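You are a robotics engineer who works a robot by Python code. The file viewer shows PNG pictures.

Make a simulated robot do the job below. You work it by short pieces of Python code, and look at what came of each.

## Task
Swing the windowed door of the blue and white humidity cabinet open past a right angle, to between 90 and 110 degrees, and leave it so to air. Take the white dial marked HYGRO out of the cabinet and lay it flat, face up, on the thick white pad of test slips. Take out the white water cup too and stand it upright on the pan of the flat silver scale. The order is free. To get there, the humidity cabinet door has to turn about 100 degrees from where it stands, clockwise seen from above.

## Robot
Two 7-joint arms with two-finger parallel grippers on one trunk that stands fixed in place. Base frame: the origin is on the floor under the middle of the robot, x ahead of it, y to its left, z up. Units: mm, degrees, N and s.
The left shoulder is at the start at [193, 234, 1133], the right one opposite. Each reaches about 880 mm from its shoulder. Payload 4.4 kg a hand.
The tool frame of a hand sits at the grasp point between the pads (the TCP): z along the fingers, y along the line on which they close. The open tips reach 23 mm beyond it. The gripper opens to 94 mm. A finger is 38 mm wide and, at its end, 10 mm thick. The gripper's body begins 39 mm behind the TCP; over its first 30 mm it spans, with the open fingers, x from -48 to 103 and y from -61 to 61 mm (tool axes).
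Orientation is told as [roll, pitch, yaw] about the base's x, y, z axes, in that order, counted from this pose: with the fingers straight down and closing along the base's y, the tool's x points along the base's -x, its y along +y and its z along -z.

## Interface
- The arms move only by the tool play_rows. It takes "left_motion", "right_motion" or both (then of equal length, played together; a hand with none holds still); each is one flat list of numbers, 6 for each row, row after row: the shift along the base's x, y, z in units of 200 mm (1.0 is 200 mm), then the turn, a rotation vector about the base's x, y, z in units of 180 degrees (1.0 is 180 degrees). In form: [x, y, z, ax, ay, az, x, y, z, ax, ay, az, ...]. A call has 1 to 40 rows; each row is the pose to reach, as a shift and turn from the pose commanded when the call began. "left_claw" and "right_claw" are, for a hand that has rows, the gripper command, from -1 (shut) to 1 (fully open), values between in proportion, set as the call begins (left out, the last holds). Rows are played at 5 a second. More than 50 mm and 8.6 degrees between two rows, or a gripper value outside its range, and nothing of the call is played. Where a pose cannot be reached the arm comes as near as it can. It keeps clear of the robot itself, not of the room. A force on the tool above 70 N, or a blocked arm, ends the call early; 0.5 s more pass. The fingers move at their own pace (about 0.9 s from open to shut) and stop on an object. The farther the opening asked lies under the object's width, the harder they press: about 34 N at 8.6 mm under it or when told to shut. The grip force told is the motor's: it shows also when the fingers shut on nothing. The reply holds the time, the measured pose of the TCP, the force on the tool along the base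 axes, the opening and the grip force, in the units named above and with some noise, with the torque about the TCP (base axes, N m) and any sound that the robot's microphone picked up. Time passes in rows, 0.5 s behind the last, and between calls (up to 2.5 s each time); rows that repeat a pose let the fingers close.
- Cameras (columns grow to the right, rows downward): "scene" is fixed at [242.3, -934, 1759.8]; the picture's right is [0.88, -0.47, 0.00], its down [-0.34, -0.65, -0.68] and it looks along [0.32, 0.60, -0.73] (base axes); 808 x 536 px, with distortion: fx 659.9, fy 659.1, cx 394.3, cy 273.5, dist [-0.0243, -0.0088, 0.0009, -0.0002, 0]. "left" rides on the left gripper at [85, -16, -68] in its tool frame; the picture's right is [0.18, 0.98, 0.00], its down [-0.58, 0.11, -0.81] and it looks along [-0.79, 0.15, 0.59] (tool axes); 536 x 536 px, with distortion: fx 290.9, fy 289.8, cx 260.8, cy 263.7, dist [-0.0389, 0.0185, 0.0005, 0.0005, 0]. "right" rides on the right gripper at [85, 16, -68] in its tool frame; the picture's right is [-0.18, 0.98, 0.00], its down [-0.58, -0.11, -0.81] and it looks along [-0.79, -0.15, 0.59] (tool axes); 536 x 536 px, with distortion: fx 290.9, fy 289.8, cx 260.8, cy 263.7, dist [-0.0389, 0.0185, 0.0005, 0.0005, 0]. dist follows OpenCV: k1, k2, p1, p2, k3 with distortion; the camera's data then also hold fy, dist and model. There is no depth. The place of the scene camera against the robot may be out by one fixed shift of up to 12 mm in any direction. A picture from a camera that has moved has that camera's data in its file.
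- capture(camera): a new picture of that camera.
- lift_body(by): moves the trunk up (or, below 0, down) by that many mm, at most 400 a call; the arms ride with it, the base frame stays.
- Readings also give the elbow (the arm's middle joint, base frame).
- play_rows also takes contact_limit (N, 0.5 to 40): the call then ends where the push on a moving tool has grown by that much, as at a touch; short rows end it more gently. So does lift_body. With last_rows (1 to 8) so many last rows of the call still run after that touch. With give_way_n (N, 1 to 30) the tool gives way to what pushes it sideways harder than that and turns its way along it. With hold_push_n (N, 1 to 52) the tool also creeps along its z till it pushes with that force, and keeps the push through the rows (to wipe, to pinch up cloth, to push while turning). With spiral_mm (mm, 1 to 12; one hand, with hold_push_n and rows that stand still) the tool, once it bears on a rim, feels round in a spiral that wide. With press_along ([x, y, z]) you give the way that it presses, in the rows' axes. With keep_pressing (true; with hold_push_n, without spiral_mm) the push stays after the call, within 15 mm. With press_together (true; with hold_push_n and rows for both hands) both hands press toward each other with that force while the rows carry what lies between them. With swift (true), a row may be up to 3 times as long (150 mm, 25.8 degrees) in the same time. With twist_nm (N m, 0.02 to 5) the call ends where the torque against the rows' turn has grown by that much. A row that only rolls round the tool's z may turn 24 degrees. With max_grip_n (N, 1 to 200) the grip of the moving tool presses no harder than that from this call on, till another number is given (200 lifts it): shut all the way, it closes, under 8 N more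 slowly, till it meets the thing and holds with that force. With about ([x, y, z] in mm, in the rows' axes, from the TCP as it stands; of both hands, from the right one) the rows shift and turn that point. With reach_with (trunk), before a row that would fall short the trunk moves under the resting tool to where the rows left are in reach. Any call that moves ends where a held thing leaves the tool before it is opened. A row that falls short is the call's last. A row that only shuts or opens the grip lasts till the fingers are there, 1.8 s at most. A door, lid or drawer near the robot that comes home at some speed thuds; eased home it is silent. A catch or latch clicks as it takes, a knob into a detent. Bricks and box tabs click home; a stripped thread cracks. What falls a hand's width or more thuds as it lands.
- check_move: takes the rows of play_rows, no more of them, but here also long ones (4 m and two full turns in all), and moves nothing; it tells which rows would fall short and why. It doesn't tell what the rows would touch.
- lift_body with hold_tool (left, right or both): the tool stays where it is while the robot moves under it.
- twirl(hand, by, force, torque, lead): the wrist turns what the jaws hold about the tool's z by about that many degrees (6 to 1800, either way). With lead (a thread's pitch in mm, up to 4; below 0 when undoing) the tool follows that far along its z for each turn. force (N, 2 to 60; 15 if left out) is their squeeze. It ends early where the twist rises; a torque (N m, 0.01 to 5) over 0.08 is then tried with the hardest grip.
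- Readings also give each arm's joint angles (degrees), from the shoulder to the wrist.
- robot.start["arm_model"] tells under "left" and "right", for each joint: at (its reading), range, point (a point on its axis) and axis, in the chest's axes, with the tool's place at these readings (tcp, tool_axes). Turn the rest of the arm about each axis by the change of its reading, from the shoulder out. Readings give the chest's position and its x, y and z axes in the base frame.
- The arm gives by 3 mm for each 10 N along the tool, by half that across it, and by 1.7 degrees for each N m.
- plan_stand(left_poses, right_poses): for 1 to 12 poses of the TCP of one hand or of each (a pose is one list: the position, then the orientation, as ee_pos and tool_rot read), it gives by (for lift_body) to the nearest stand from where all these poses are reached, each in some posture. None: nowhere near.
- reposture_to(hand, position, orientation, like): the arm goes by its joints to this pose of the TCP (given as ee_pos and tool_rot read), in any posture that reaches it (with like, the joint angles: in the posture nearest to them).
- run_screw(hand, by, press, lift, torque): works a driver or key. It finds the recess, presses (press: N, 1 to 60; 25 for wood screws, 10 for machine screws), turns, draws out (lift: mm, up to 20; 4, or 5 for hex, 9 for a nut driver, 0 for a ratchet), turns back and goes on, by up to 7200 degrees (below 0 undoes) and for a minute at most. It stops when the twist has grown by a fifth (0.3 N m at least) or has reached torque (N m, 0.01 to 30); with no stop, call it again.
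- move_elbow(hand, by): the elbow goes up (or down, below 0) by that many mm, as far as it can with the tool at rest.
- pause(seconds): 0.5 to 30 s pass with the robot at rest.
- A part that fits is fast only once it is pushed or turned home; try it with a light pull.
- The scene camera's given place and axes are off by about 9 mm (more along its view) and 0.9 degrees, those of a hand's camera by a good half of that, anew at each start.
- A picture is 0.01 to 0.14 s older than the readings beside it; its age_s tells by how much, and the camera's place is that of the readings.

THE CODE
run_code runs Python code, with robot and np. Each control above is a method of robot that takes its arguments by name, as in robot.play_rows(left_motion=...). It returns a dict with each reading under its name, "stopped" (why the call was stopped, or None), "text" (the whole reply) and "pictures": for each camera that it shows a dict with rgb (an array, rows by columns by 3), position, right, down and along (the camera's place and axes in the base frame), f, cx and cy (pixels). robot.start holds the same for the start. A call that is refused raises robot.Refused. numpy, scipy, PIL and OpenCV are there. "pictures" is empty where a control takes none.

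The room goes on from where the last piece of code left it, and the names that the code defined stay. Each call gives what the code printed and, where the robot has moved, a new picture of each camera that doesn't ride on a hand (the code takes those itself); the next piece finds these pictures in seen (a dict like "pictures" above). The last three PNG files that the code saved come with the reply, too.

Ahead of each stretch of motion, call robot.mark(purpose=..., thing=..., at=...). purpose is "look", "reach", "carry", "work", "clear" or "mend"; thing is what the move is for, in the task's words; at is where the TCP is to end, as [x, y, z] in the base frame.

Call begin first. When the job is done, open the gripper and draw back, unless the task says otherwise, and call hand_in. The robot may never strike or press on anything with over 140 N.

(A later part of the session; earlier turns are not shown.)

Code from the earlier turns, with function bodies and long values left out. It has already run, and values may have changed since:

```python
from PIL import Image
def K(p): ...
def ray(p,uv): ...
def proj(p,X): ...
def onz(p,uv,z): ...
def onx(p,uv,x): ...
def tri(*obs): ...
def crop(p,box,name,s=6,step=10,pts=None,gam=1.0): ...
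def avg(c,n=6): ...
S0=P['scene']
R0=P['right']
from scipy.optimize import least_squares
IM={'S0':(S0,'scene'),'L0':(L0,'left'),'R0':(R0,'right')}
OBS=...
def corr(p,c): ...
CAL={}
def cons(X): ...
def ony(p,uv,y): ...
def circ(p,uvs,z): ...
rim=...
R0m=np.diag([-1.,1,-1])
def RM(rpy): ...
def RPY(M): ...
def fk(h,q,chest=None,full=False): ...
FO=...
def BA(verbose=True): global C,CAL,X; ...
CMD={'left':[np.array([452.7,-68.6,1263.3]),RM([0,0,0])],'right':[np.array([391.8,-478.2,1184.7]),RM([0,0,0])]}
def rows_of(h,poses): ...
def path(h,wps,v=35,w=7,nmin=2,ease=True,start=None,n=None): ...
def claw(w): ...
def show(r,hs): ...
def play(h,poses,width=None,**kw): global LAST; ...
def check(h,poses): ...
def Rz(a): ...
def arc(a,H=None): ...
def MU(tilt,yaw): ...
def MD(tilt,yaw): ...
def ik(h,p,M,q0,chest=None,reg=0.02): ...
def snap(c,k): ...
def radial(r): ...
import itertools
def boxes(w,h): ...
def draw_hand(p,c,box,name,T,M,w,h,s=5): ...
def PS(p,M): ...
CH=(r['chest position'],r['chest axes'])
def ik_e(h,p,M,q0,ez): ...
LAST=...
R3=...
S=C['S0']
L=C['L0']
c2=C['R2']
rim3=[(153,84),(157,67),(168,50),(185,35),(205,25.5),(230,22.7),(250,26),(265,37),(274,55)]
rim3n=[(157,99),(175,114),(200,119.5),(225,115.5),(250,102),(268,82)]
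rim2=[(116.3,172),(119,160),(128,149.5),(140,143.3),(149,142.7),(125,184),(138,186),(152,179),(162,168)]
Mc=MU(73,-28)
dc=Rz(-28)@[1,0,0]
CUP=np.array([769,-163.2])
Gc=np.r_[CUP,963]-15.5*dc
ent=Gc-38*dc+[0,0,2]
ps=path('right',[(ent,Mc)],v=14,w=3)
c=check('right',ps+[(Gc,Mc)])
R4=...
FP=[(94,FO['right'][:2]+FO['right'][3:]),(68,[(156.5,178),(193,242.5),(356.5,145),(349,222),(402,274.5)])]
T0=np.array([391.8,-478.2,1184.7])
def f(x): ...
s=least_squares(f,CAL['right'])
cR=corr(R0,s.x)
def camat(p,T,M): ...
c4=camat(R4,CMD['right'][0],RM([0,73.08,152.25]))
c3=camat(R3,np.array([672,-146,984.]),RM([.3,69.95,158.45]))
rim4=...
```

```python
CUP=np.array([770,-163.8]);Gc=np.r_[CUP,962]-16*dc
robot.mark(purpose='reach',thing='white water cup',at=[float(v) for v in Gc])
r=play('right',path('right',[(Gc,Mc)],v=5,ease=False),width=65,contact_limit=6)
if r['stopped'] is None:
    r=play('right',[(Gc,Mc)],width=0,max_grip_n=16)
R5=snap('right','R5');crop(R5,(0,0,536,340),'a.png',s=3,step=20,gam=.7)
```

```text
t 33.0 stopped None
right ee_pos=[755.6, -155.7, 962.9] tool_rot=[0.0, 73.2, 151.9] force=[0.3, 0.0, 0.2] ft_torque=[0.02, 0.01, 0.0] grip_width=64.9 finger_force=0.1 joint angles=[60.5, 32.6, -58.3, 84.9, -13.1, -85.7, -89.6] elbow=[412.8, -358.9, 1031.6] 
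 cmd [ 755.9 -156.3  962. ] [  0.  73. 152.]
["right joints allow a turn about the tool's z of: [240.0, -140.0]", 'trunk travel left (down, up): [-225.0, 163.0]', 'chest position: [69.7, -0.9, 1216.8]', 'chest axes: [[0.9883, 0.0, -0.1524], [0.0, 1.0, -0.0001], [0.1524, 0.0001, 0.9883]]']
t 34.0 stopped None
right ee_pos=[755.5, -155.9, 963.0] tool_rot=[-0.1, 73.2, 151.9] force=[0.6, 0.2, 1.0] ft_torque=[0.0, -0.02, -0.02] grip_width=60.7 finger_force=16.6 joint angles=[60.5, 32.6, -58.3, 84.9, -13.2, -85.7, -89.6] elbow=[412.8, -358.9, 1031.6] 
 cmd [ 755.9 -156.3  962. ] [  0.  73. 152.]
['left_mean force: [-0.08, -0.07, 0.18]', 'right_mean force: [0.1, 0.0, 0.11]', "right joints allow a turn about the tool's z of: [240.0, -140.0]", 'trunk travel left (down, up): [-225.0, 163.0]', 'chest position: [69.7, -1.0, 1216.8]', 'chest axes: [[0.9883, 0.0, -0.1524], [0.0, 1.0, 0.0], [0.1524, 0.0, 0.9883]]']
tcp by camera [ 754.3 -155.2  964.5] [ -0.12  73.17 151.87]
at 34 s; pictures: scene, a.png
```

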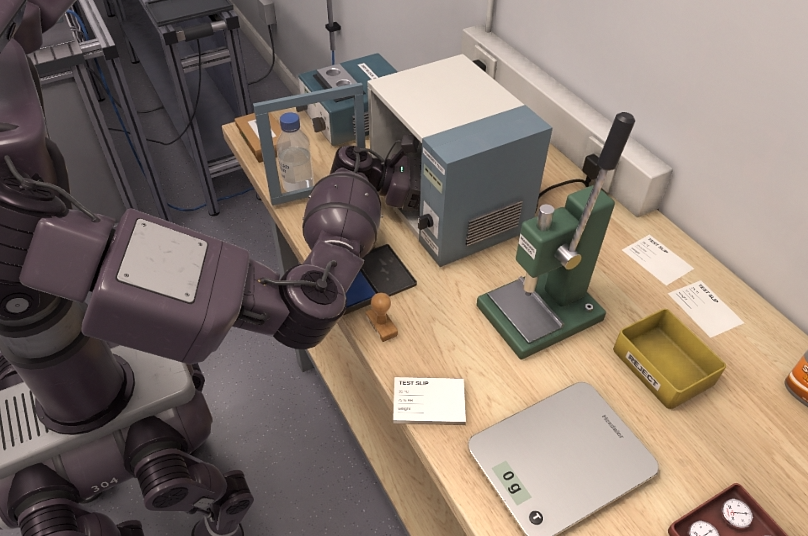

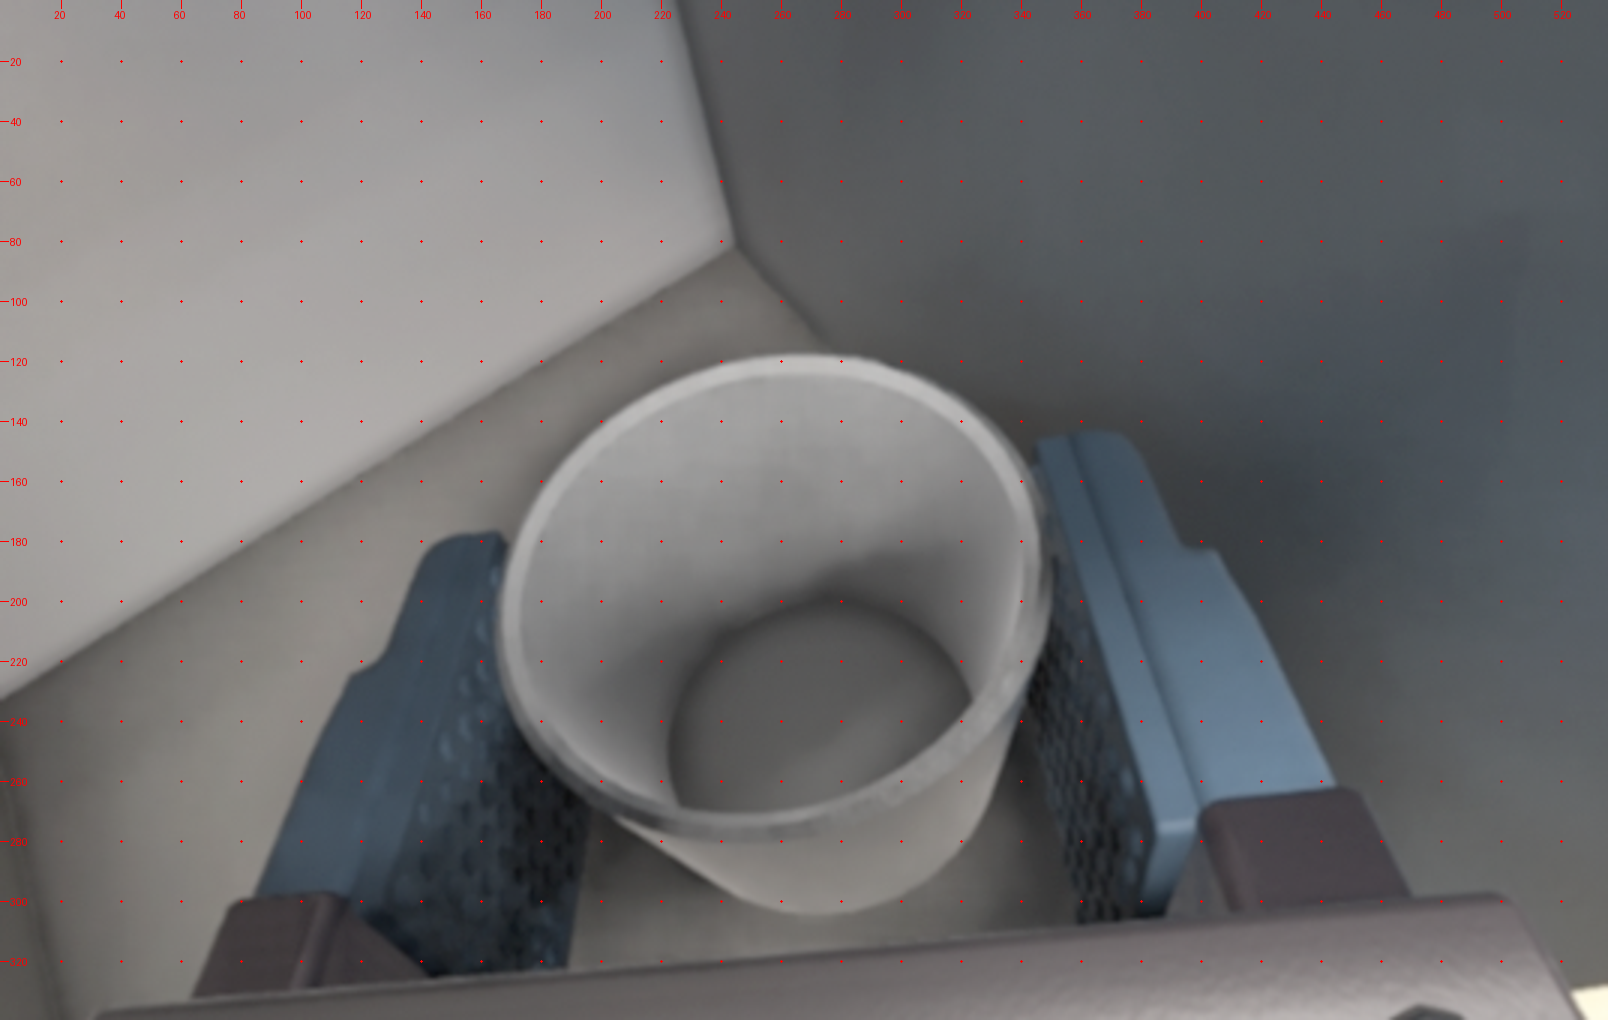

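```python
print([onz(S,uv,918.3).round(1) for uv in [(500,420.5),(560,390),(610,405),(645,447),(630,499),(570,528),(480,465),(520,523)]])
Ms=MU(73,-35);ds=Rz(-35)@[1,0,0];PAN=np.array([648.,-690]);Gs=np.r_[PAN,958.3]-16*ds
ps=path('right',[(Gc+[-2,2,9],Mc)],n=2,ease=False)
ps+=path('right',[([690,-140,985],Mc),([618,-158,1015],MU(73,-22)),([590,-260,1052],MU(73,-20)),([592,-440,1052],MU(73,-26)),(Gs+[-8,35,45],MU(73,-34)),(Gs+[0,0,14],Ms)],v=30,start=ps[-1])
print(len(ps));q=LAST['right_joint angles']
for i,(p,M) in enumerate(ps):
    q,e=ik('right',p,M,q,CH)
    if i%4==0 or i==len(ps)-1: print(p.round(),q.round(),round(e,1),fk('right',q,CH,full=True)[2][[3,5]].round().tolist())
c=check('right',ps)
if 'every row' in c['text']:
    robot.mark(purpose='carry',thing='white water cup',at=[float(v) for v in Gs])
    r=play('right',ps)
    R6=snap('right','R6');crop(R6,(0,0,536,340),'a.png',s=3,step=20)
```

```text
[array([ 604. , -594.9,  918.3]), array([ 711.4, -595.2,  918.3]), array([ 759.7, -650.8,  918.3]), array([ 757.8, -726.4,  918.3]), array([ 688. , -774. ,  918.3]), array([ 594.3, -766.4,  918.3]), array([ 541.1, -638.7,  918.3]), array([ 542. , -730.4,  918.3])]
32
[ 755. -155.  966.] [ 61.  33. -58.  86. -13. -86. -90.] 0.0 [[414.0, -362.0, 1035.0], [618.0, -83.0, 1014.0]]
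[ 733. -147.  975.] [ 60.  33. -58.  91. -13. -90. -91.] 0.0 [[411.0, -367.0, 1033.0], [596.0, -74.0, 1022.0]]
[ 639. -148. 1003.] [  55.   40.  -59.  113.  -14. -101.  -93.] 0.0 [[385.0, -412.0, 1029.0], [498.0, -84.0, 1051.0]]
[ 592. -234. 1049.] [ 50.  57. -52. 129.  -7. -97. -94.] 0.0 [[332.0, -506.0, 1071.0], [447.0, -180.0, 1096.0]]
[ 591. -351. 1052.] [ 41.  74. -46. 130.  -2. -83. -88.] 0.0 [[256.0, -577.0, 1133.0], [448.0, -290.0, 1099.0]]
[ 594. -468. 1051.] [ 33.  88. -42. 123.   1. -68. -79.] 0.0 [[198.0, -607.0, 1199.0], [456.0, -397.0, 1098.0]]
[ 613. -584. 1027.] [ 28.  91. -42. 107.  -1. -53. -74.] 0.0 [[181.0, -611.0, 1212.0], [481.0, -503.0, 1075.0]]
[ 631. -665.  989.] [ 28.  86. -43.  90.  -4. -43. -72.] 0.0 [[190.0, -607.0, 1182.0], [504.0, -577.0, 1036.0]]
[ 635. -681.  972.] [ 28.  84. -43.  86.  -6. -41. -71.] 0.0 [[194.0, -605.0, 1168.0], [508.0, -592.0, 1020.0]]
every row is in reach
t 40.9 stopped None
right ee_pos=[634.8, -679.8, 972.9] tool_rot=[-0.3, 72.8, 144.6] force=[-0.3, -0.5, -0.3] ft_torque=[0.02, -0.01, 0.02] grip_width=60.7 finger_force=16.1 joint angles=[28.0, 83.7, -42.4, 85.9, -6.0, -40.8, -71.8] elbow=[195.2, -601.6, 1163.9] 
 cmd [ 634.9 -680.8  972.3] [  0.  73. 145.]
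["right joints allow a turn about the tool's z of: [360.0, -120.0]", 'trunk travel left (down, up): [-225.0, 163.0]', 'chest position: [70.8, 0.0, 1216.1]', 'chest axes: [[0.9881, 0.0, -0.154], [0.0, 1.0, 0.0], [0.154, 0.0, 0.9881]]']
tcp by camera [ 635.1 -679.9  973.6] [ -0.24  72.86 144.73]
at 41 s; pictures: scene, a.png
```

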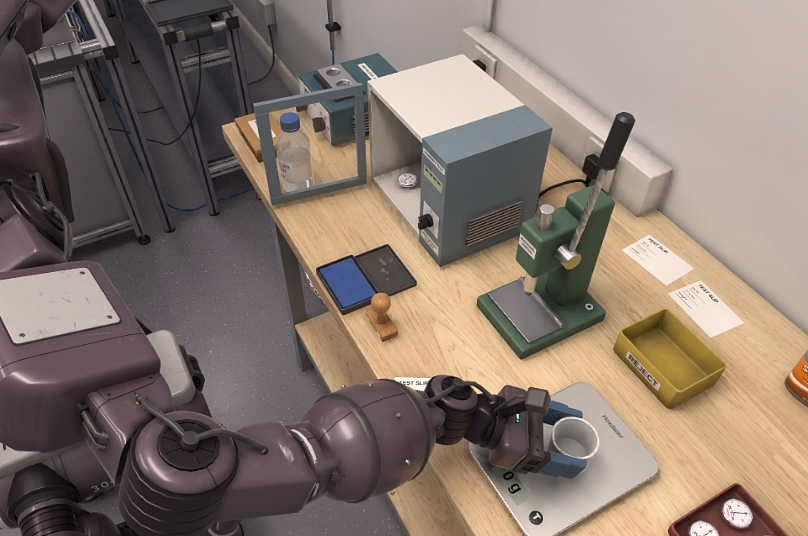

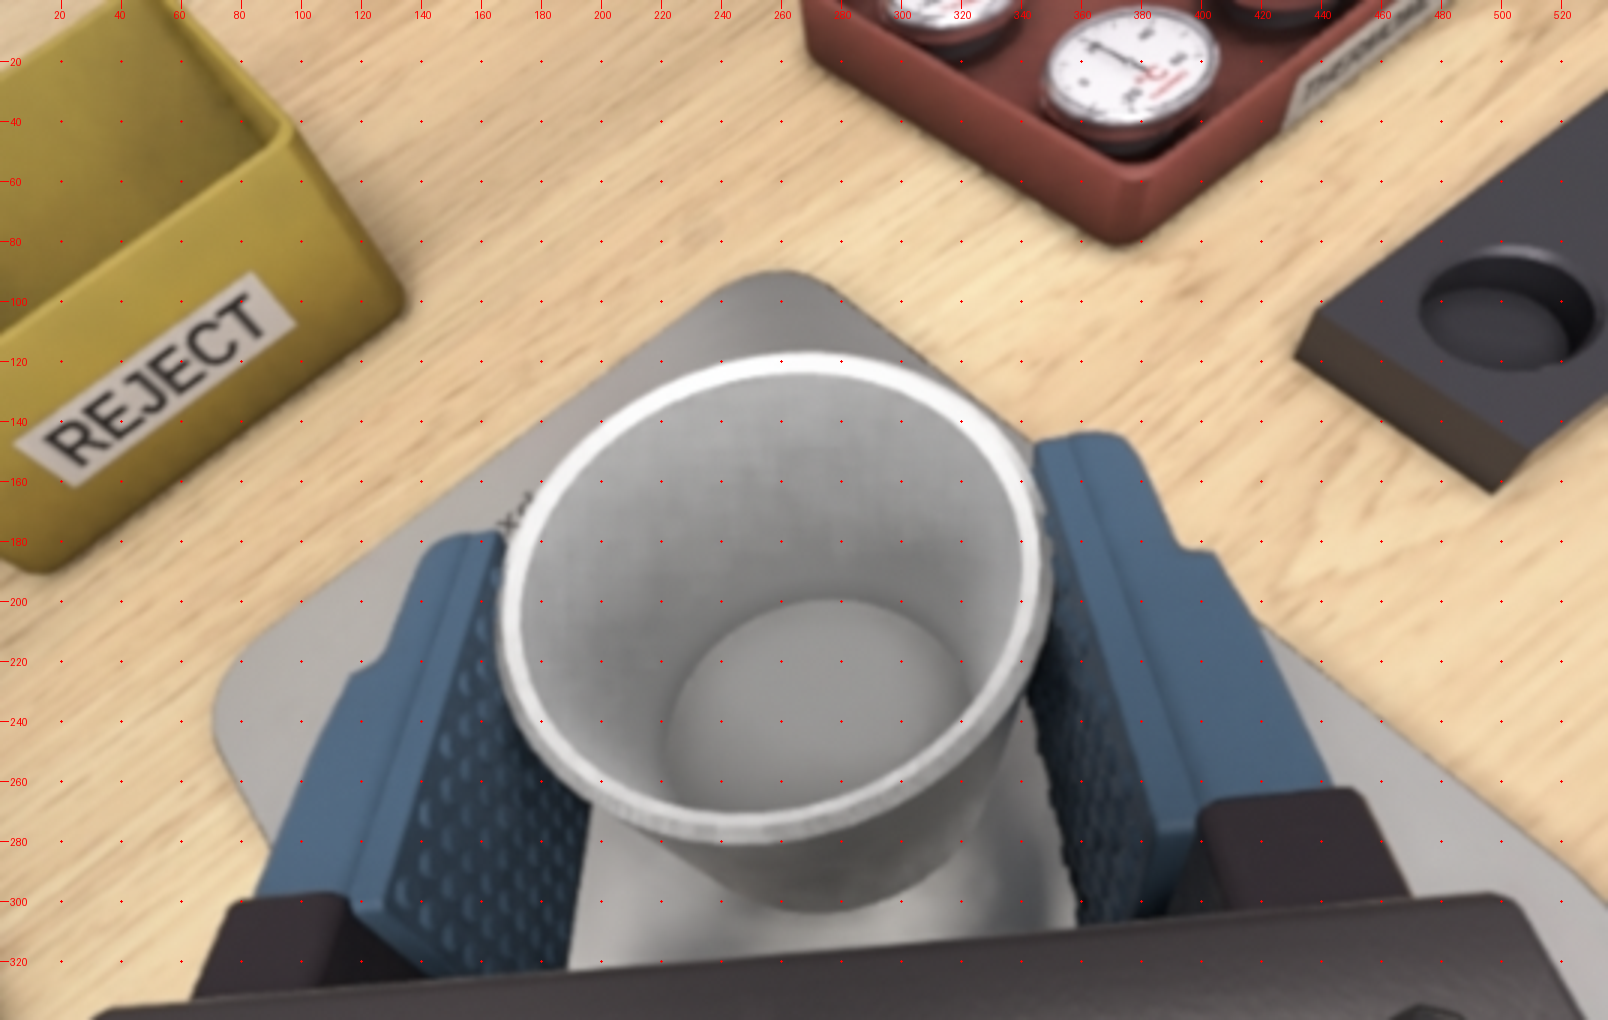

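```python
PAN=np.array([655.,-685]);Gs=np.r_[PAN,958.3]-16*ds
p=CMD['right'][0]
ps=[(p+(Gs+[0,0,5]-p)*t,Ms) for t in (1/3,2/3,1)]+[(Gs+[0,0,z],Ms) for z in (3,1.5,0,-1.3,-2.6,-4,-5.3)]
robot.mark(purpose='carry',thing='white water cup',at=[float(v) for v in Gs])
r=play('right',ps,contact_limit=2.5)
S7=snap('scene','S7');crop(S7,(440,360,680,536),'a.png',s=4,step=20)
```

```text
t 43.3 stopped stopped in row 10 (right hand): the force on the tool changed by as much as was asked; the commanded pose now lies on the row's line, as far along as the tool got
right ee_pos=[640.8, -676.0, 956.3] tool_rot=[-0.2, 73.0, 144.7] force=[0.0, -0.2, 1.4] ft_torque=[-0.04, 0.02, -0.01] grip_width=60.7 finger_force=16.7 joint angles=[28.6, 81.1, -42.7, 84.3, -7.7, -41.1, -72.0] elbow=[198.4, -600.4, 1149.9] 
 cmd [ 640.8 -676.   956.3] [ -0.2  73.  144.7]
["right joints allow a turn about the tool's z of: [280.0, -120.0]", 'trunk travel left (down, up): [-225.0, 163.0]', 'chest position: [70.8, 0.1, 1216.1]', 'chest axes: [[0.9881, 0.0, -0.154], [0.0, 1.0, -0.0001], [0.154, 0.0001, 0.9881]]', "stopped in row 10 (right hand): the force on the tool changed by as much as was asked; the commanded pose now lies on the row's line, as far along as the tool got"]
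at 43 s; pictures: scene, a.png
```

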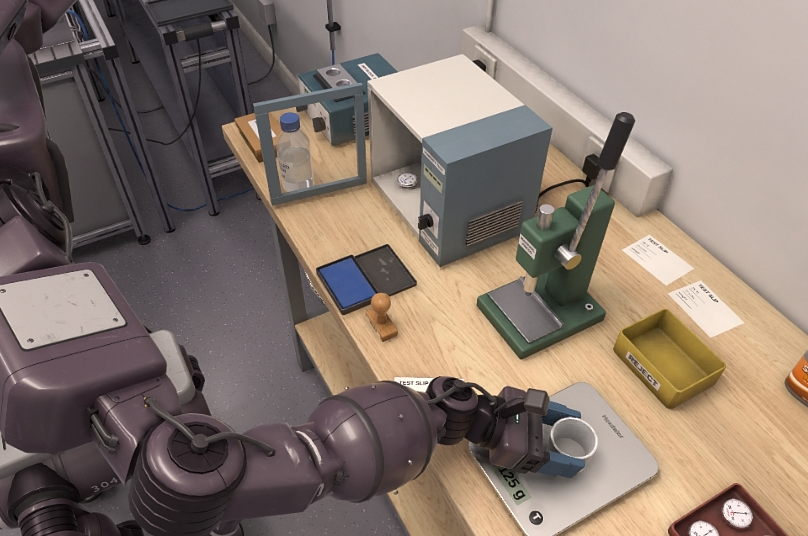

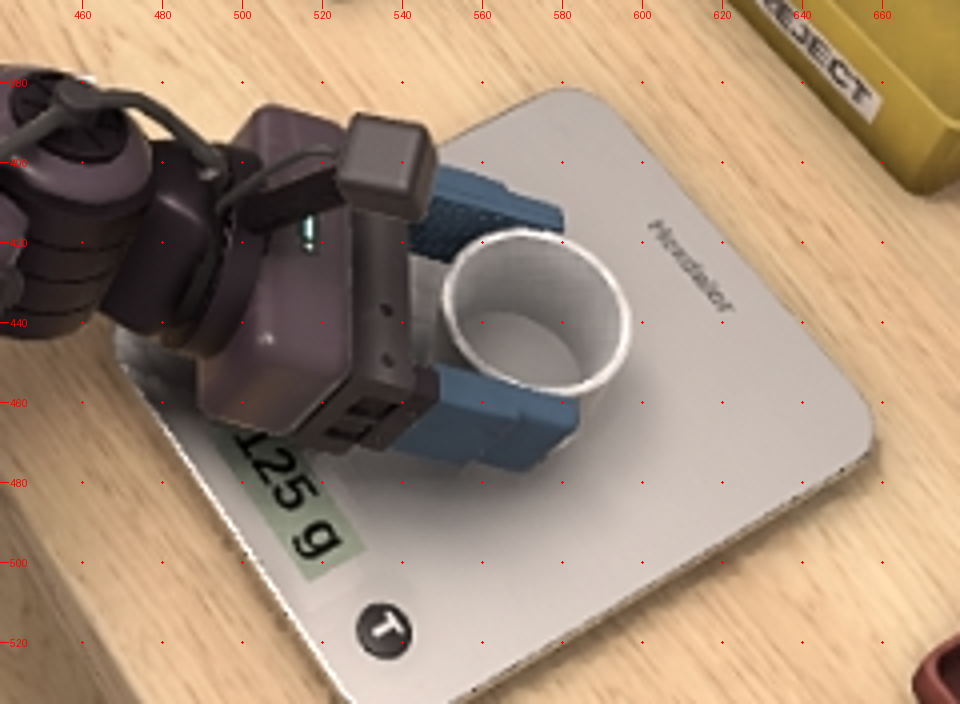

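```python
p=np.array([641.9,-675.8,955.8]);CMD['right']=[p,Ms]
Md=MU(57,20);dd=Rz(20)@[1,0,0];DIAL=np.array([741.5,-75]);Gd=np.r_[DIAL,952]-7*dd
up=p-45*ds+[0,0,65]
ps1=[(p,Ms)]*3+path('right',[(p-14*ds+[0,0,14],Ms),(up,Ms)],v=20,ease=False)
ps2=path('right',[([590,-540,1050],MU(68,-24)),([582,-350,1058],MU(62,-4)),([598,-170,1025],MU(58,14)),(Gd-72*dd+[0,0,28],Md)],v=36,start=ps1[-1])
c=check('right',ps1+ps2+[(Gd,Md),(np.array([570,-330,1050]),MU(57,5)),(np.array([530,-508,940]),MU(57,-15))])
if 'every row' in c['text']:
    robot.mark(purpose='clear',thing='white water cup',at=[float(v) for v in up])
    r=play('right',ps1,width=82)
    if r['stopped'] is None:
        robot.mark(purpose='reach',thing='white dial marked HYGRO',at=[float(v) for v in Gd])
        r=play('right',ps2,width=50)
    R7=snap('right','R7');crop(R7,(0,0,536,340),'a.png',s=3,step=20)
```

```text
every row is in reach
t 45.8 stopped None
right ee_pos=[605.0, -649.1, 1020.5] tool_rot=[-0.3, 73.0, 144.6] force=[0.2, 0.2, -0.2] ft_torque=[-0.02, -0.05, 0.02] grip_width=81.9 finger_force=0.0 joint angles=[24.6, 92.6, -40.3, 99.3, -1.1, -47.6, -70.5] elbow=[172.2, -614.1, 1217.6] 
 cmd [ 605.  -650.  1020.8] [  0.  73. 145.]
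["right joints allow a turn about the tool's z of: [300.0, -110.0]", 'trunk travel left (down, up): [-225.0, 163.0]', 'chest position: [70.9, -0.1, 1216.1]', 'chest axes: [[0.9881, 0.0, -0.1541], [0.0, 1.0, 0.0001], [0.1541, -0.0001, 0.9881]]']
t 50.4 stopped None
right ee_pos=[667.5, -103.3, 981.2] tool_rot=[0.4, 57.0, -159.8] force=[-0.4, 0.2, -1.0] ft_torque=[0.0, -0.01, -0.01] grip_width=49.7 finger_force=0.0 joint angles=[58.7, 49.6, -59.3, 110.2, 18.1, -56.3, -116.4] elbow=[384.6, -456.9, 1075.5] 
 cmd [ 667.3 -102.   980. ] [   0.   57. -160.]
["right joints allow a turn about the tool's z of: [190.0, -150.0]", 'trunk travel left (down, up): [-225.0, 163.0]', 'chest position: [70.9, 0.1, 1216.1]', 'chest axes: [[0.9881, 0.0, -0.154], [0.0, 1.0, -0.0001], [0.154, 0.0001, 0.9881]]']
tcp by camera [ 665.9 -102.1  981.7] [   0.18   57.12 -159.98]
at 50 s; pictures: scene, a.png
```

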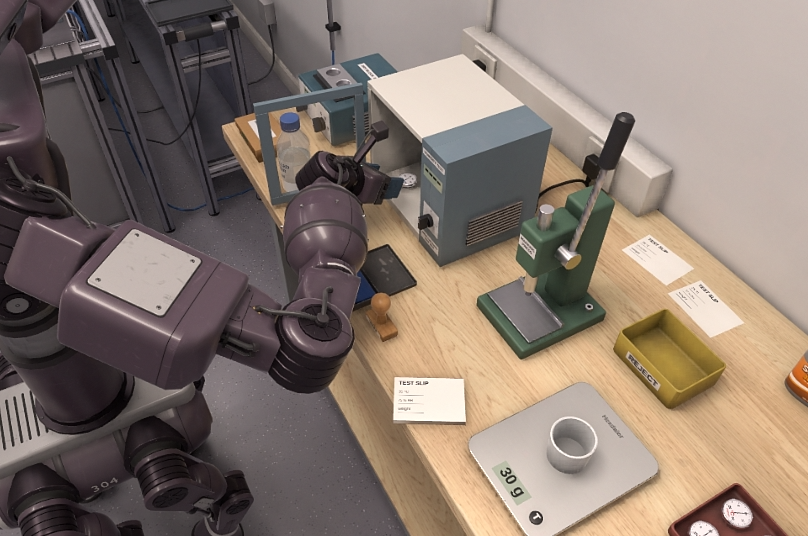

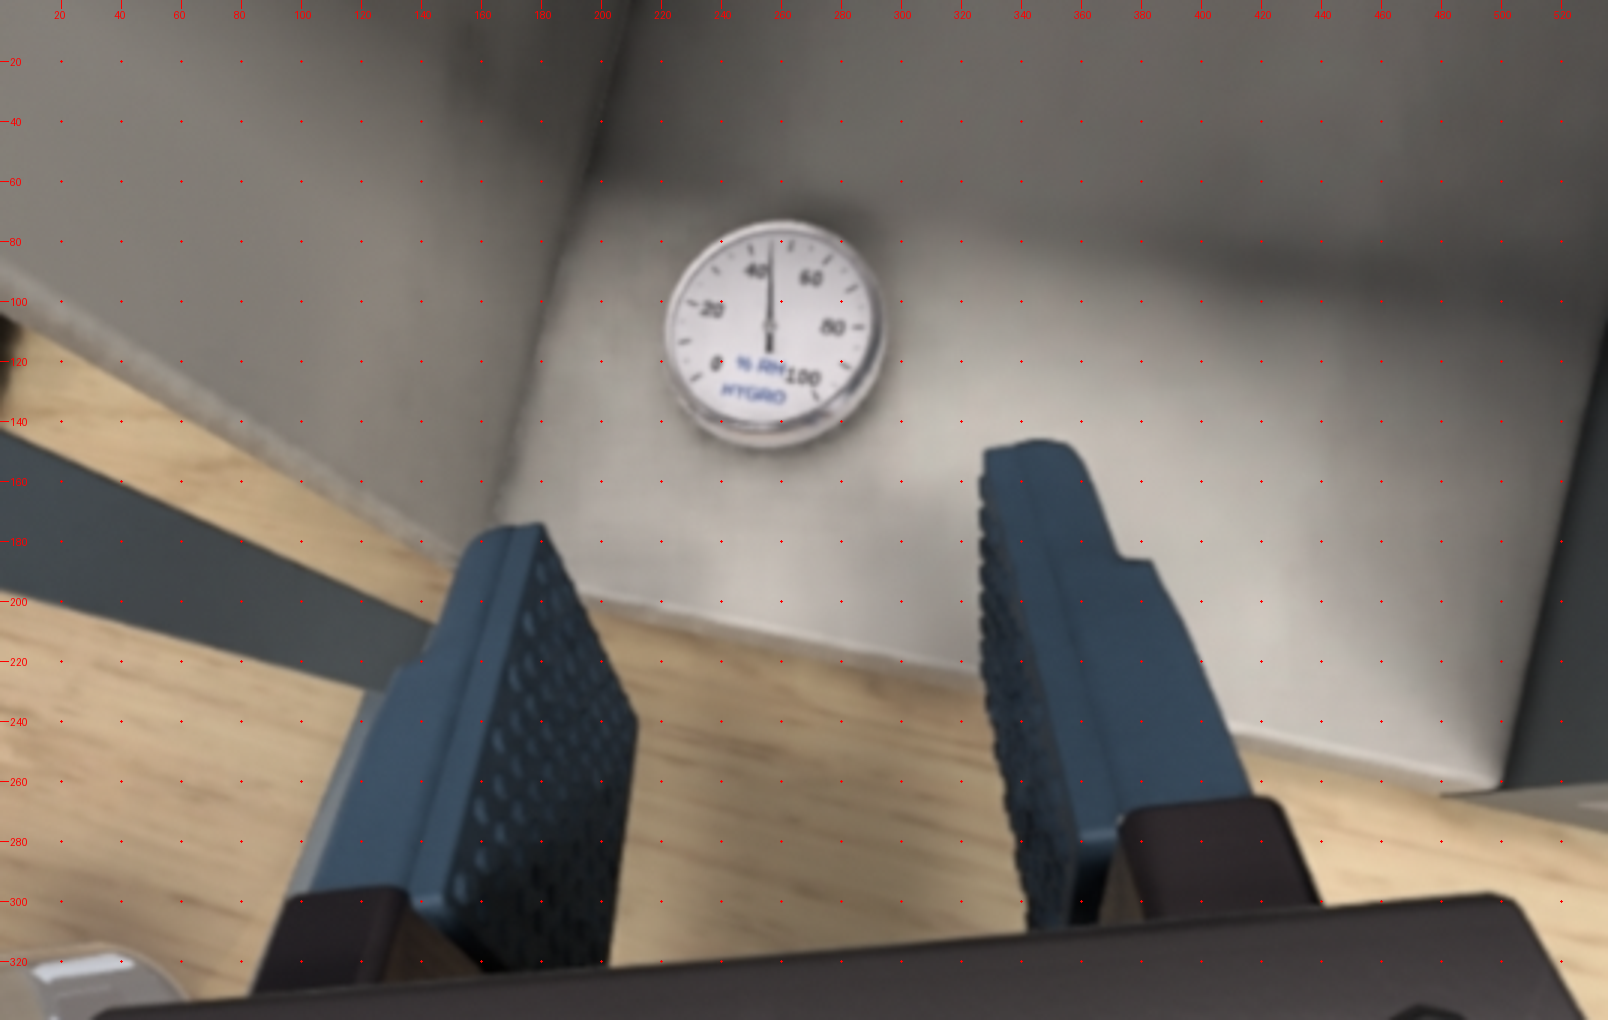

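```python
c7=camat(R7,CMD['right'][0]+[0,0,.7],RM([.25,57.08,-159.9]))
top=[(221.5,108),(226,93),(240,78.5),(259,73),(278,78),(290,92),(292.5,108),(285,128),(270,140),(252,143.5),(235,138),(224,124)]
print('hub',tri((c7,(256.3,108)),(C['L0'],(225.7,204.5)),(S,(406.7,178.3))))
for z in (931,933,935): print(z,circ(c7,top,z),circ(c3,[(91,251),(87,238),(90,222),(100,209.5),(112,203),(122,202)],z))
low=[(295,108),(291,126),(280,140),(268,147),(253,149),(238,145)]
for z in (922,924,927): print(z,'low',circ(c7,low,z))
for z in (920,922,924): print(z,[onz(c7,uv,z)[:2].round(1).tolist() for uv in [(211,0),(186,85),(164,170),(500,260),(535,107),(195,198),(325,222.5)]])
crop(R7,(205,55,315,165),'a.png',s=8)
```

```text
hub (array([740.7, -74.1, 934.7]), [0.2, 0.1, 0.1])
931 (array([742.8, -72.8]), np.float64(19.4), np.float64(0.2)) (array([747.4, -71.9]), np.float64(18.4), np.float64(0.16))
933 (array([741.7, -73.4]), np.float64(19.1), np.float64(0.2)) (array([745.9, -73. ]), np.float64(18.1), np.float64(0.16))
935 (array([740.6, -74. ]), np.float64(18.9), np.float64(0.19)) (array([744.4, -74. ]), np.float64(17.9), np.float64(0.16))
922 low (array([745.1, -71.2]), np.float64(21.0), np.float64(0.08))
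924 low (array([744. , -71.8]), np.float64(20.7), np.float64(0.08))
927 low (array([742.4, -72.7]), np.float64(20.3), np.float64(0.08))
920 [[811.0, -25.1], [756.6, -23.5], [703.5, -23.8], [693.1, -209.2], [772.1, -208.9], [690.9, -47.1], [692.7, -121.8]]
922 [[809.1, -26.3], [755.3, -24.7], [702.9, -25.0], [692.7, -208.1], [770.7, -207.7], [690.6, -48.0], [692.3, -121.8]]
924 [[807.2, -27.5], [754.1, -25.9], [702.4, -26.2], [692.3, -206.9], [769.3, -206.6], [690.2, -48.9], [691.9, -121.7]]
at 50 s; pictures: a.png
```

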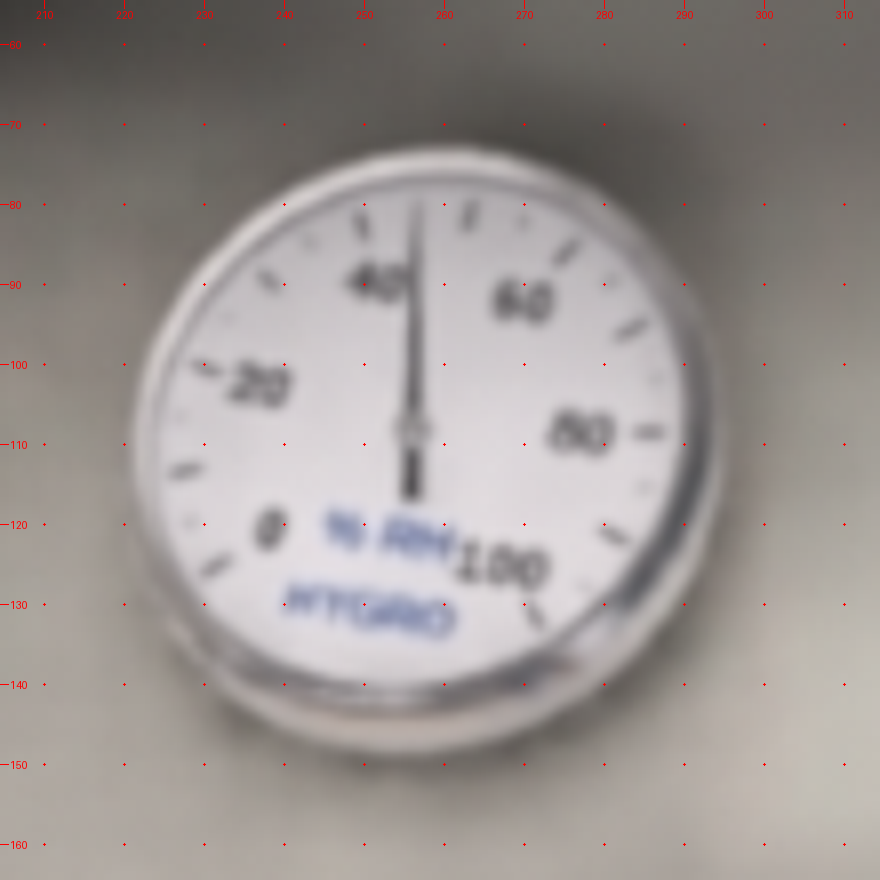

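```python
DIAL=np.array([741,-73.8]);Gd=np.r_[DIAL,951.8]-6.8*dd
for k,b in boxes(50,'right').items():
    V=np.array(list(itertools.product(*b)))@Md.T+Gd;print(k,V.min(0).round(1),V.max(0).round(1))
robot.mark(purpose='reach',thing='white dial marked HYGRO',at=[float(v) for v in Gd])
r=play('right',path('right',[(Gd-18*dd+[0,0,15],Md),(Gd,Md)],v=11))
if r['stopped'] is None and np.linalg.norm(r['right_force'])<3:
    r=play('right',[(Gd,Md)],width=0,max_grip_n=14)
R8=snap('right','R8');crop(R8,(60,80,460,340),'a.png',s=3,step=20,gam=.8)
```

```text
palm [ 624.4 -159.5  951.2] [ 735.3  -32.7 1028.1]
box [ 619.8 -135.9  945.3] [680.5 -77.9 988. ]
cam [ 696.2 -121.  1042.1] [ 756.8  -71.2 1092.4]
flange [ 603.7 -154.8  974.4] [ 688.2  -62.  1051.7]
tip1 [ 735.8 -111.7  923.3] [774.4 -89.5 966.1]
fin1 [ 702.7 -127.5  934.2] [760.  -95.2 989. ]
tip-1 [715.3 -55.3 923.3] [753.9 -33.1 966.1]
fin-1 [680.8 -67.4 934.2] [738.1 -35.1 989. ]
t 52.4 stopped None
right ee_pos=[734.2, -75.4, 953.4] tool_rot=[0.4, 57.2, -160.0] force=[-1.1, 0.1, 0.2] ft_torque=[0.0, 0.01, 0.02] grip_width=49.7 finger_force=0.1 joint angles=[63.0, 41.5, -61.7, 93.3, 19.2, -48.6, -119.4] elbow=[408.5, -408.1, 1072.7] 
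 cmd [734.6 -76.1 951.8] [   0.   57. -160.]
["right joints allow a turn about the tool's z of: [190.0, -150.0]", 'trunk travel left (down, up): [-225.0, 163.0]', 'chest position: [70.9, 0.0, 1216.1]', 'chest axes: [[0.9881, 0.0, -0.1541], [0.0, 1.0, 0.0], [0.1541, 0.0, 0.9881]]']
t 53.6 stopped None
right ee_pos=[734.2, -75.4, 953.6] tool_rot=[-0.3, 56.9, -160.4] force=[-0.5, -0.5, 0.5] ft_torque=[-0.02, 0.03, -0.02] grip_width=38.9 finger_force=12.1 joint angles=[63.1, 41.6, -61.7, 93.2, 19.8, -48.5, -119.6] elbow=[411.9, -408.4, 1071.0] 
 cmd [734.6 -76.1 951.8] [   0.   57. -160.]
['left_mean force: [-0.08, -0.25, -0.12]', 'right_mean force: [-0.17, 0.01, 0.17]', "right joints allow a turn about the tool's z of: [190.0, -150.0]", 'trunk travel left (down, up): [-225.0, 163.0]', 'chest position: [70.9, 0.0, 1216.1]', 'chest axes: [[0.9881, 0.0, -0.154], [0.0, 1.0, 0.0], [0.154, 0.0, 0.9881]]']
tcp by camera [733.6 -75.6 954.2] [  -0.32   56.89 -160.39]
at 54 s; pictures: scene, a.png
```

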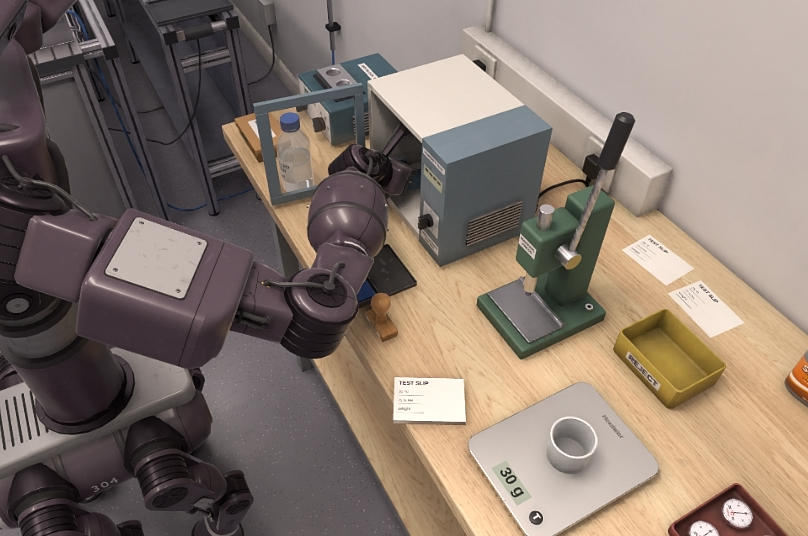

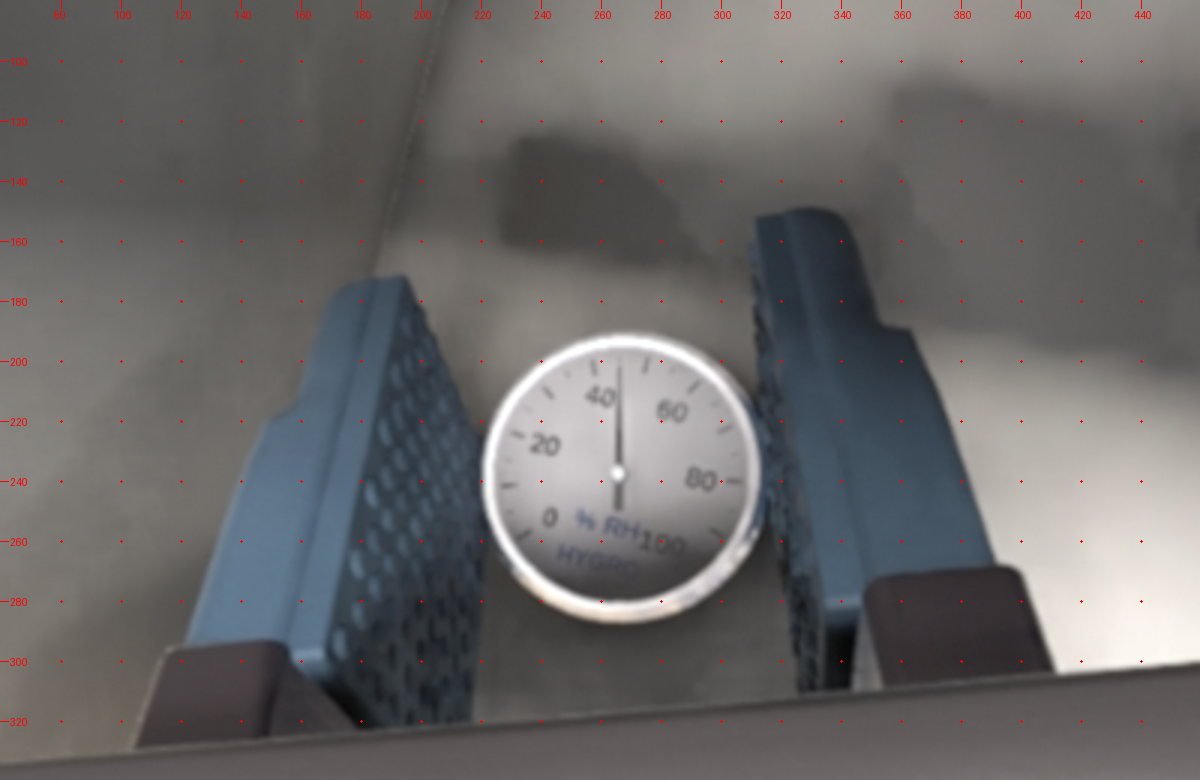

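```python
Mp=MU(57,-5);dp=Rz(-5)@[1,0,0];Gp=np.array([538,-511,939.3])-6.8*dp
ps=path('right',[(Gd+[-2,-1,10],Md)],n=2,ease=False)
ps+=path('right',[([675,-104,985],Md),([605,-175,1022],MU(57,16)),([570,-300,1042],MU(57,8)),([548,-420,1036],MU(57,0)),(Gp+[2,14,55],MU(57,-4)),(Gp+[0,0,7],Mp)],v=30,start=ps[-1])
low=[]
for p,M in ps:
    V=np.concatenate([np.array(list(itertools.product(*[np.linspace(a,b,5) for a,b in bx]))) for bx in boxes(39,'right').values()])@M.T+p
    low.append(np.linalg.norm(V-[538,-353,965],axis=1).min()-15)
print(len(ps),'clear of stamp',min(low))
c=check('right',ps)
if 'every row' in c['text'] and min(low)>20:
    robot.mark(purpose='carry',thing='white dial marked HYGRO',at=[float(v) for v in Gp])
    r=play('right',ps)
    R9=snap('right','R9');crop(R9,(60,40,460,340),'a.png',s=3,step=20)
```

```text
26 clear of stamp 36.57403117903652
every row is in reach
t 59.3 stopped None
right ee_pos=[531.4, -513.0, 946.0] tool_rot=[0.0, 56.9, 174.7] force=[0.1, -0.7, -0.3] ft_torque=[-0.03, 0.01, 0.01] grip_width=38.9 finger_force=11.8 joint angles=[18.4, 98.6, -46.5, 117.0, -7.0, -30.2, -71.5] elbow=[148.5, -615.1, 1250.9] 
 cmd [ 531.2 -510.4  946.3] [  0.  57. 175.]
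["right joints allow a turn about the tool's z of: [360.0, -110.0]", 'trunk travel left (down, up): [-225.0, 163.0]', 'chest position: [71.0, 0.0, 1215.9]', 'chest axes: [[0.988, 0.0, -0.1545], [0.0, 1.0, 0.0], [0.1545, 0.0, 0.988]]']
tcp by camera [ 530.4 -511.1  948.2] [  0.08  56.95 174.92]
at 59 s; pictures: scene, a.png
```

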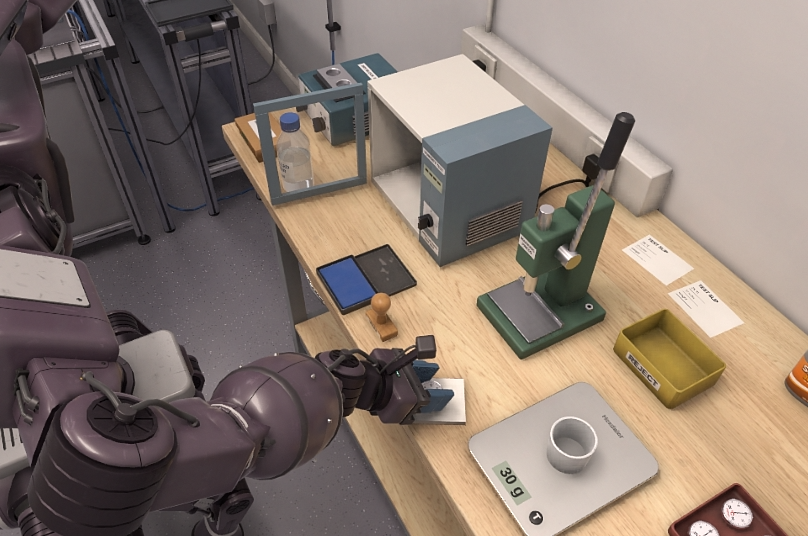

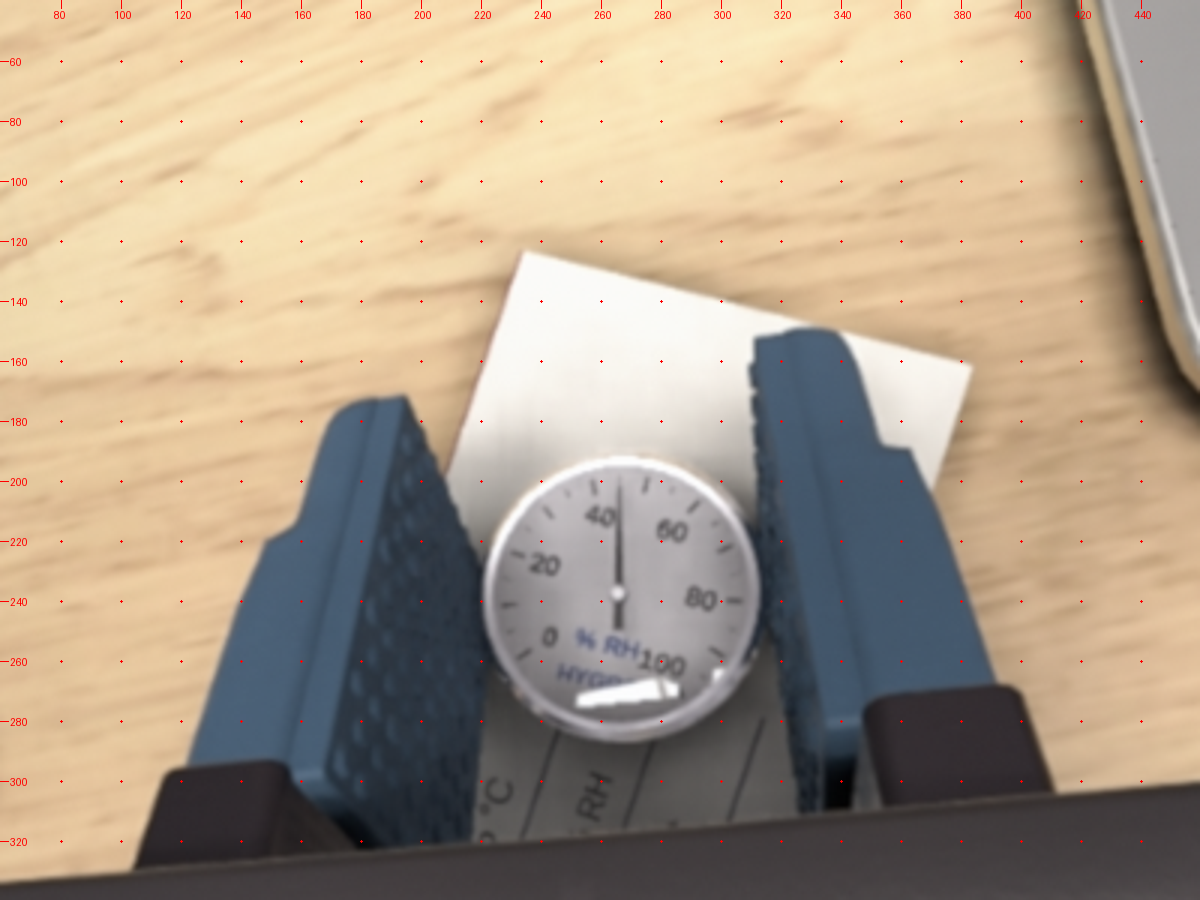

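```python
c9=camat(R9,CMD['right'][0]+[0,0,1],Mp);print(onz(c9,(234,123),909.5),onz(c9,(383.5,161.5),909.5))
robot.mark(purpose='carry',thing='white dial marked HYGRO',at=[float(v) for v in Gp])
r=play('right',[(Gp+[0,0,z],Mp) for z in (5,3,1.5,0,-1.2,-2.4,-3.6,-4.8,-6)],contact_limit=2.5)
R10=snap('right','R10');crop(R10,(60,40,460,340),'a.png',s=2,step=20)
```

```text
[ 599.842842   -503.99632298  909.5       ] [ 563.71668866 -567.49713475  909.5       ]
t 61.2 stopped stopped in row 7 (right hand): the force on the tool changed by as much as was asked; the commanded pose now lies on the row's line, as far along as the tool got
right ee_pos=[530.9, -510.7, 939.9] tool_rot=[0.0, 56.9, 174.8] force=[0.6, 0.6, 0.5] ft_torque=[-0.02, 0.01, 0.0] grip_width=38.9 finger_force=12.2 joint angles=[18.1, 97.5, -46.6, 116.4, -7.9, -30.4, -71.6] elbow=[147.8, -616.1, 1241.4] 
 cmd [ 530.9 -510.7  939.9] [  0.   56.9 174.8]
["right joints allow a turn about the tool's z of: [360.0, -110.0]", 'trunk travel left (down, up): [-225.0, 164.0]', 'chest position: [70.9, 0.0, 1215.8]', 'chest axes: [[0.988, 0.0, -0.1546], [0.0, 1.0, 0.0], [0.1546, 0.0, 0.988]]', "stopped in row 7 (right hand): the force on the tool changed by as much as was asked; the commanded pose now lies on the row's line, as far along as the tool got"]
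tcp by camera [ 530.7 -509.7  940.5] [  0.08  56.8  174.86]
at 61 s; pictures: scene, a.png
```

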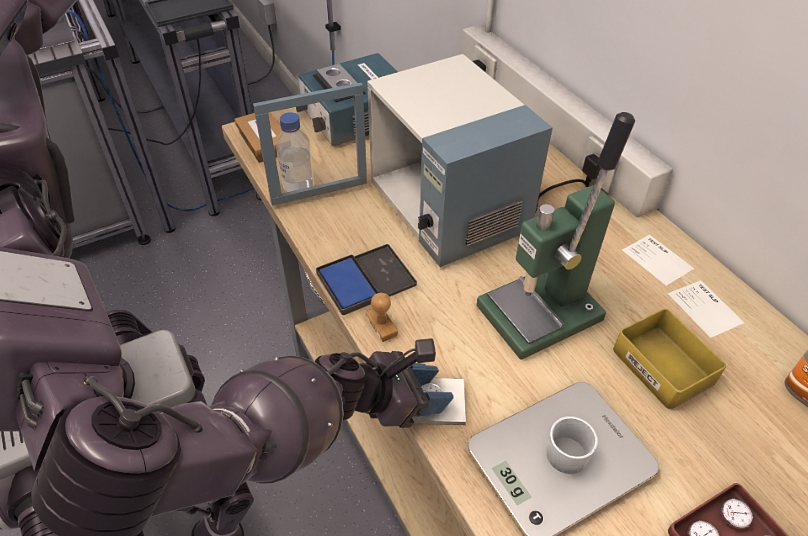

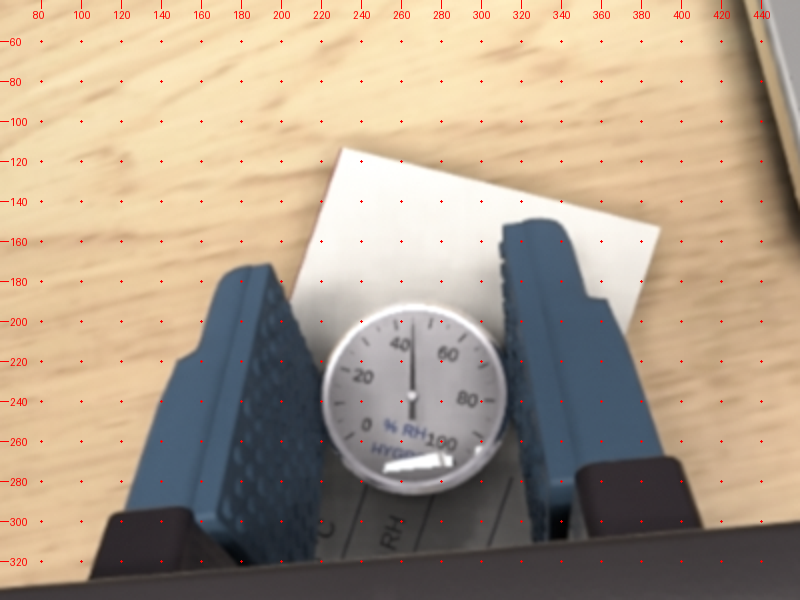

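```python
p,M=CMD['right'];end=p+[-25,0,115]
ps=[(p,M)]*3+path('right',[(p+[-4,0,30],M),(end,M)],v=26)
c=check('right',ps)
if 'every row' in c['text']:
    robot.mark(purpose='clear',thing='white dial marked HYGRO',at=[float(v) for v in end])
    r=play('right',ps,width=80)
    R11=snap('right','R11');crop(R11,(0,0,536,340),'a.png',s=2,step=50)
    SF=snap('scene','SF');crop(SF,(220,50,480,280),'b.png',s=4,step=10)
    Image.fromarray(np.clip(np.abs(SF['rgb'].astype(int)-S0['rgb'])*3,0,255).astype(np.uint8)).save('c.png')
```

```text
every row is in reach
t 63.8 stopped None
right ee_pos=[507.6, -511.4, 1056.1] tool_rot=[-0.2, 56.8, 174.8] force=[-0.8, -1.0, -0.6] ft_torque=[0.0, -0.03, 0.01] grip_width=79.4 finger_force=0.0 joint angles=[19.1, 118.8, -44.6, 126.6, -4.1, -25.9, -59.6] elbow=[125.8, -579.9, 1379.3] 
 cmd [ 505.9 -510.7 1054.9] [  0.   56.9 174.8]
["right joints allow a turn about the tool's z of: [250.0, -170.0]", 'trunk travel left (down, up): [-225.0, 164.0]', 'chest position: [71.0, 0.1, 1215.8]', 'chest axes: [[0.988, 0.0, -0.1546], [0.0, 1.0, -0.0001], [0.1546, 0.0001, 0.988]]']
tcp by camera [ 506.4 -511.9 1057.5] [ -0.01  56.78 174.76]
at 64 s; pictures: scene, a.png, b.png, c.png
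```

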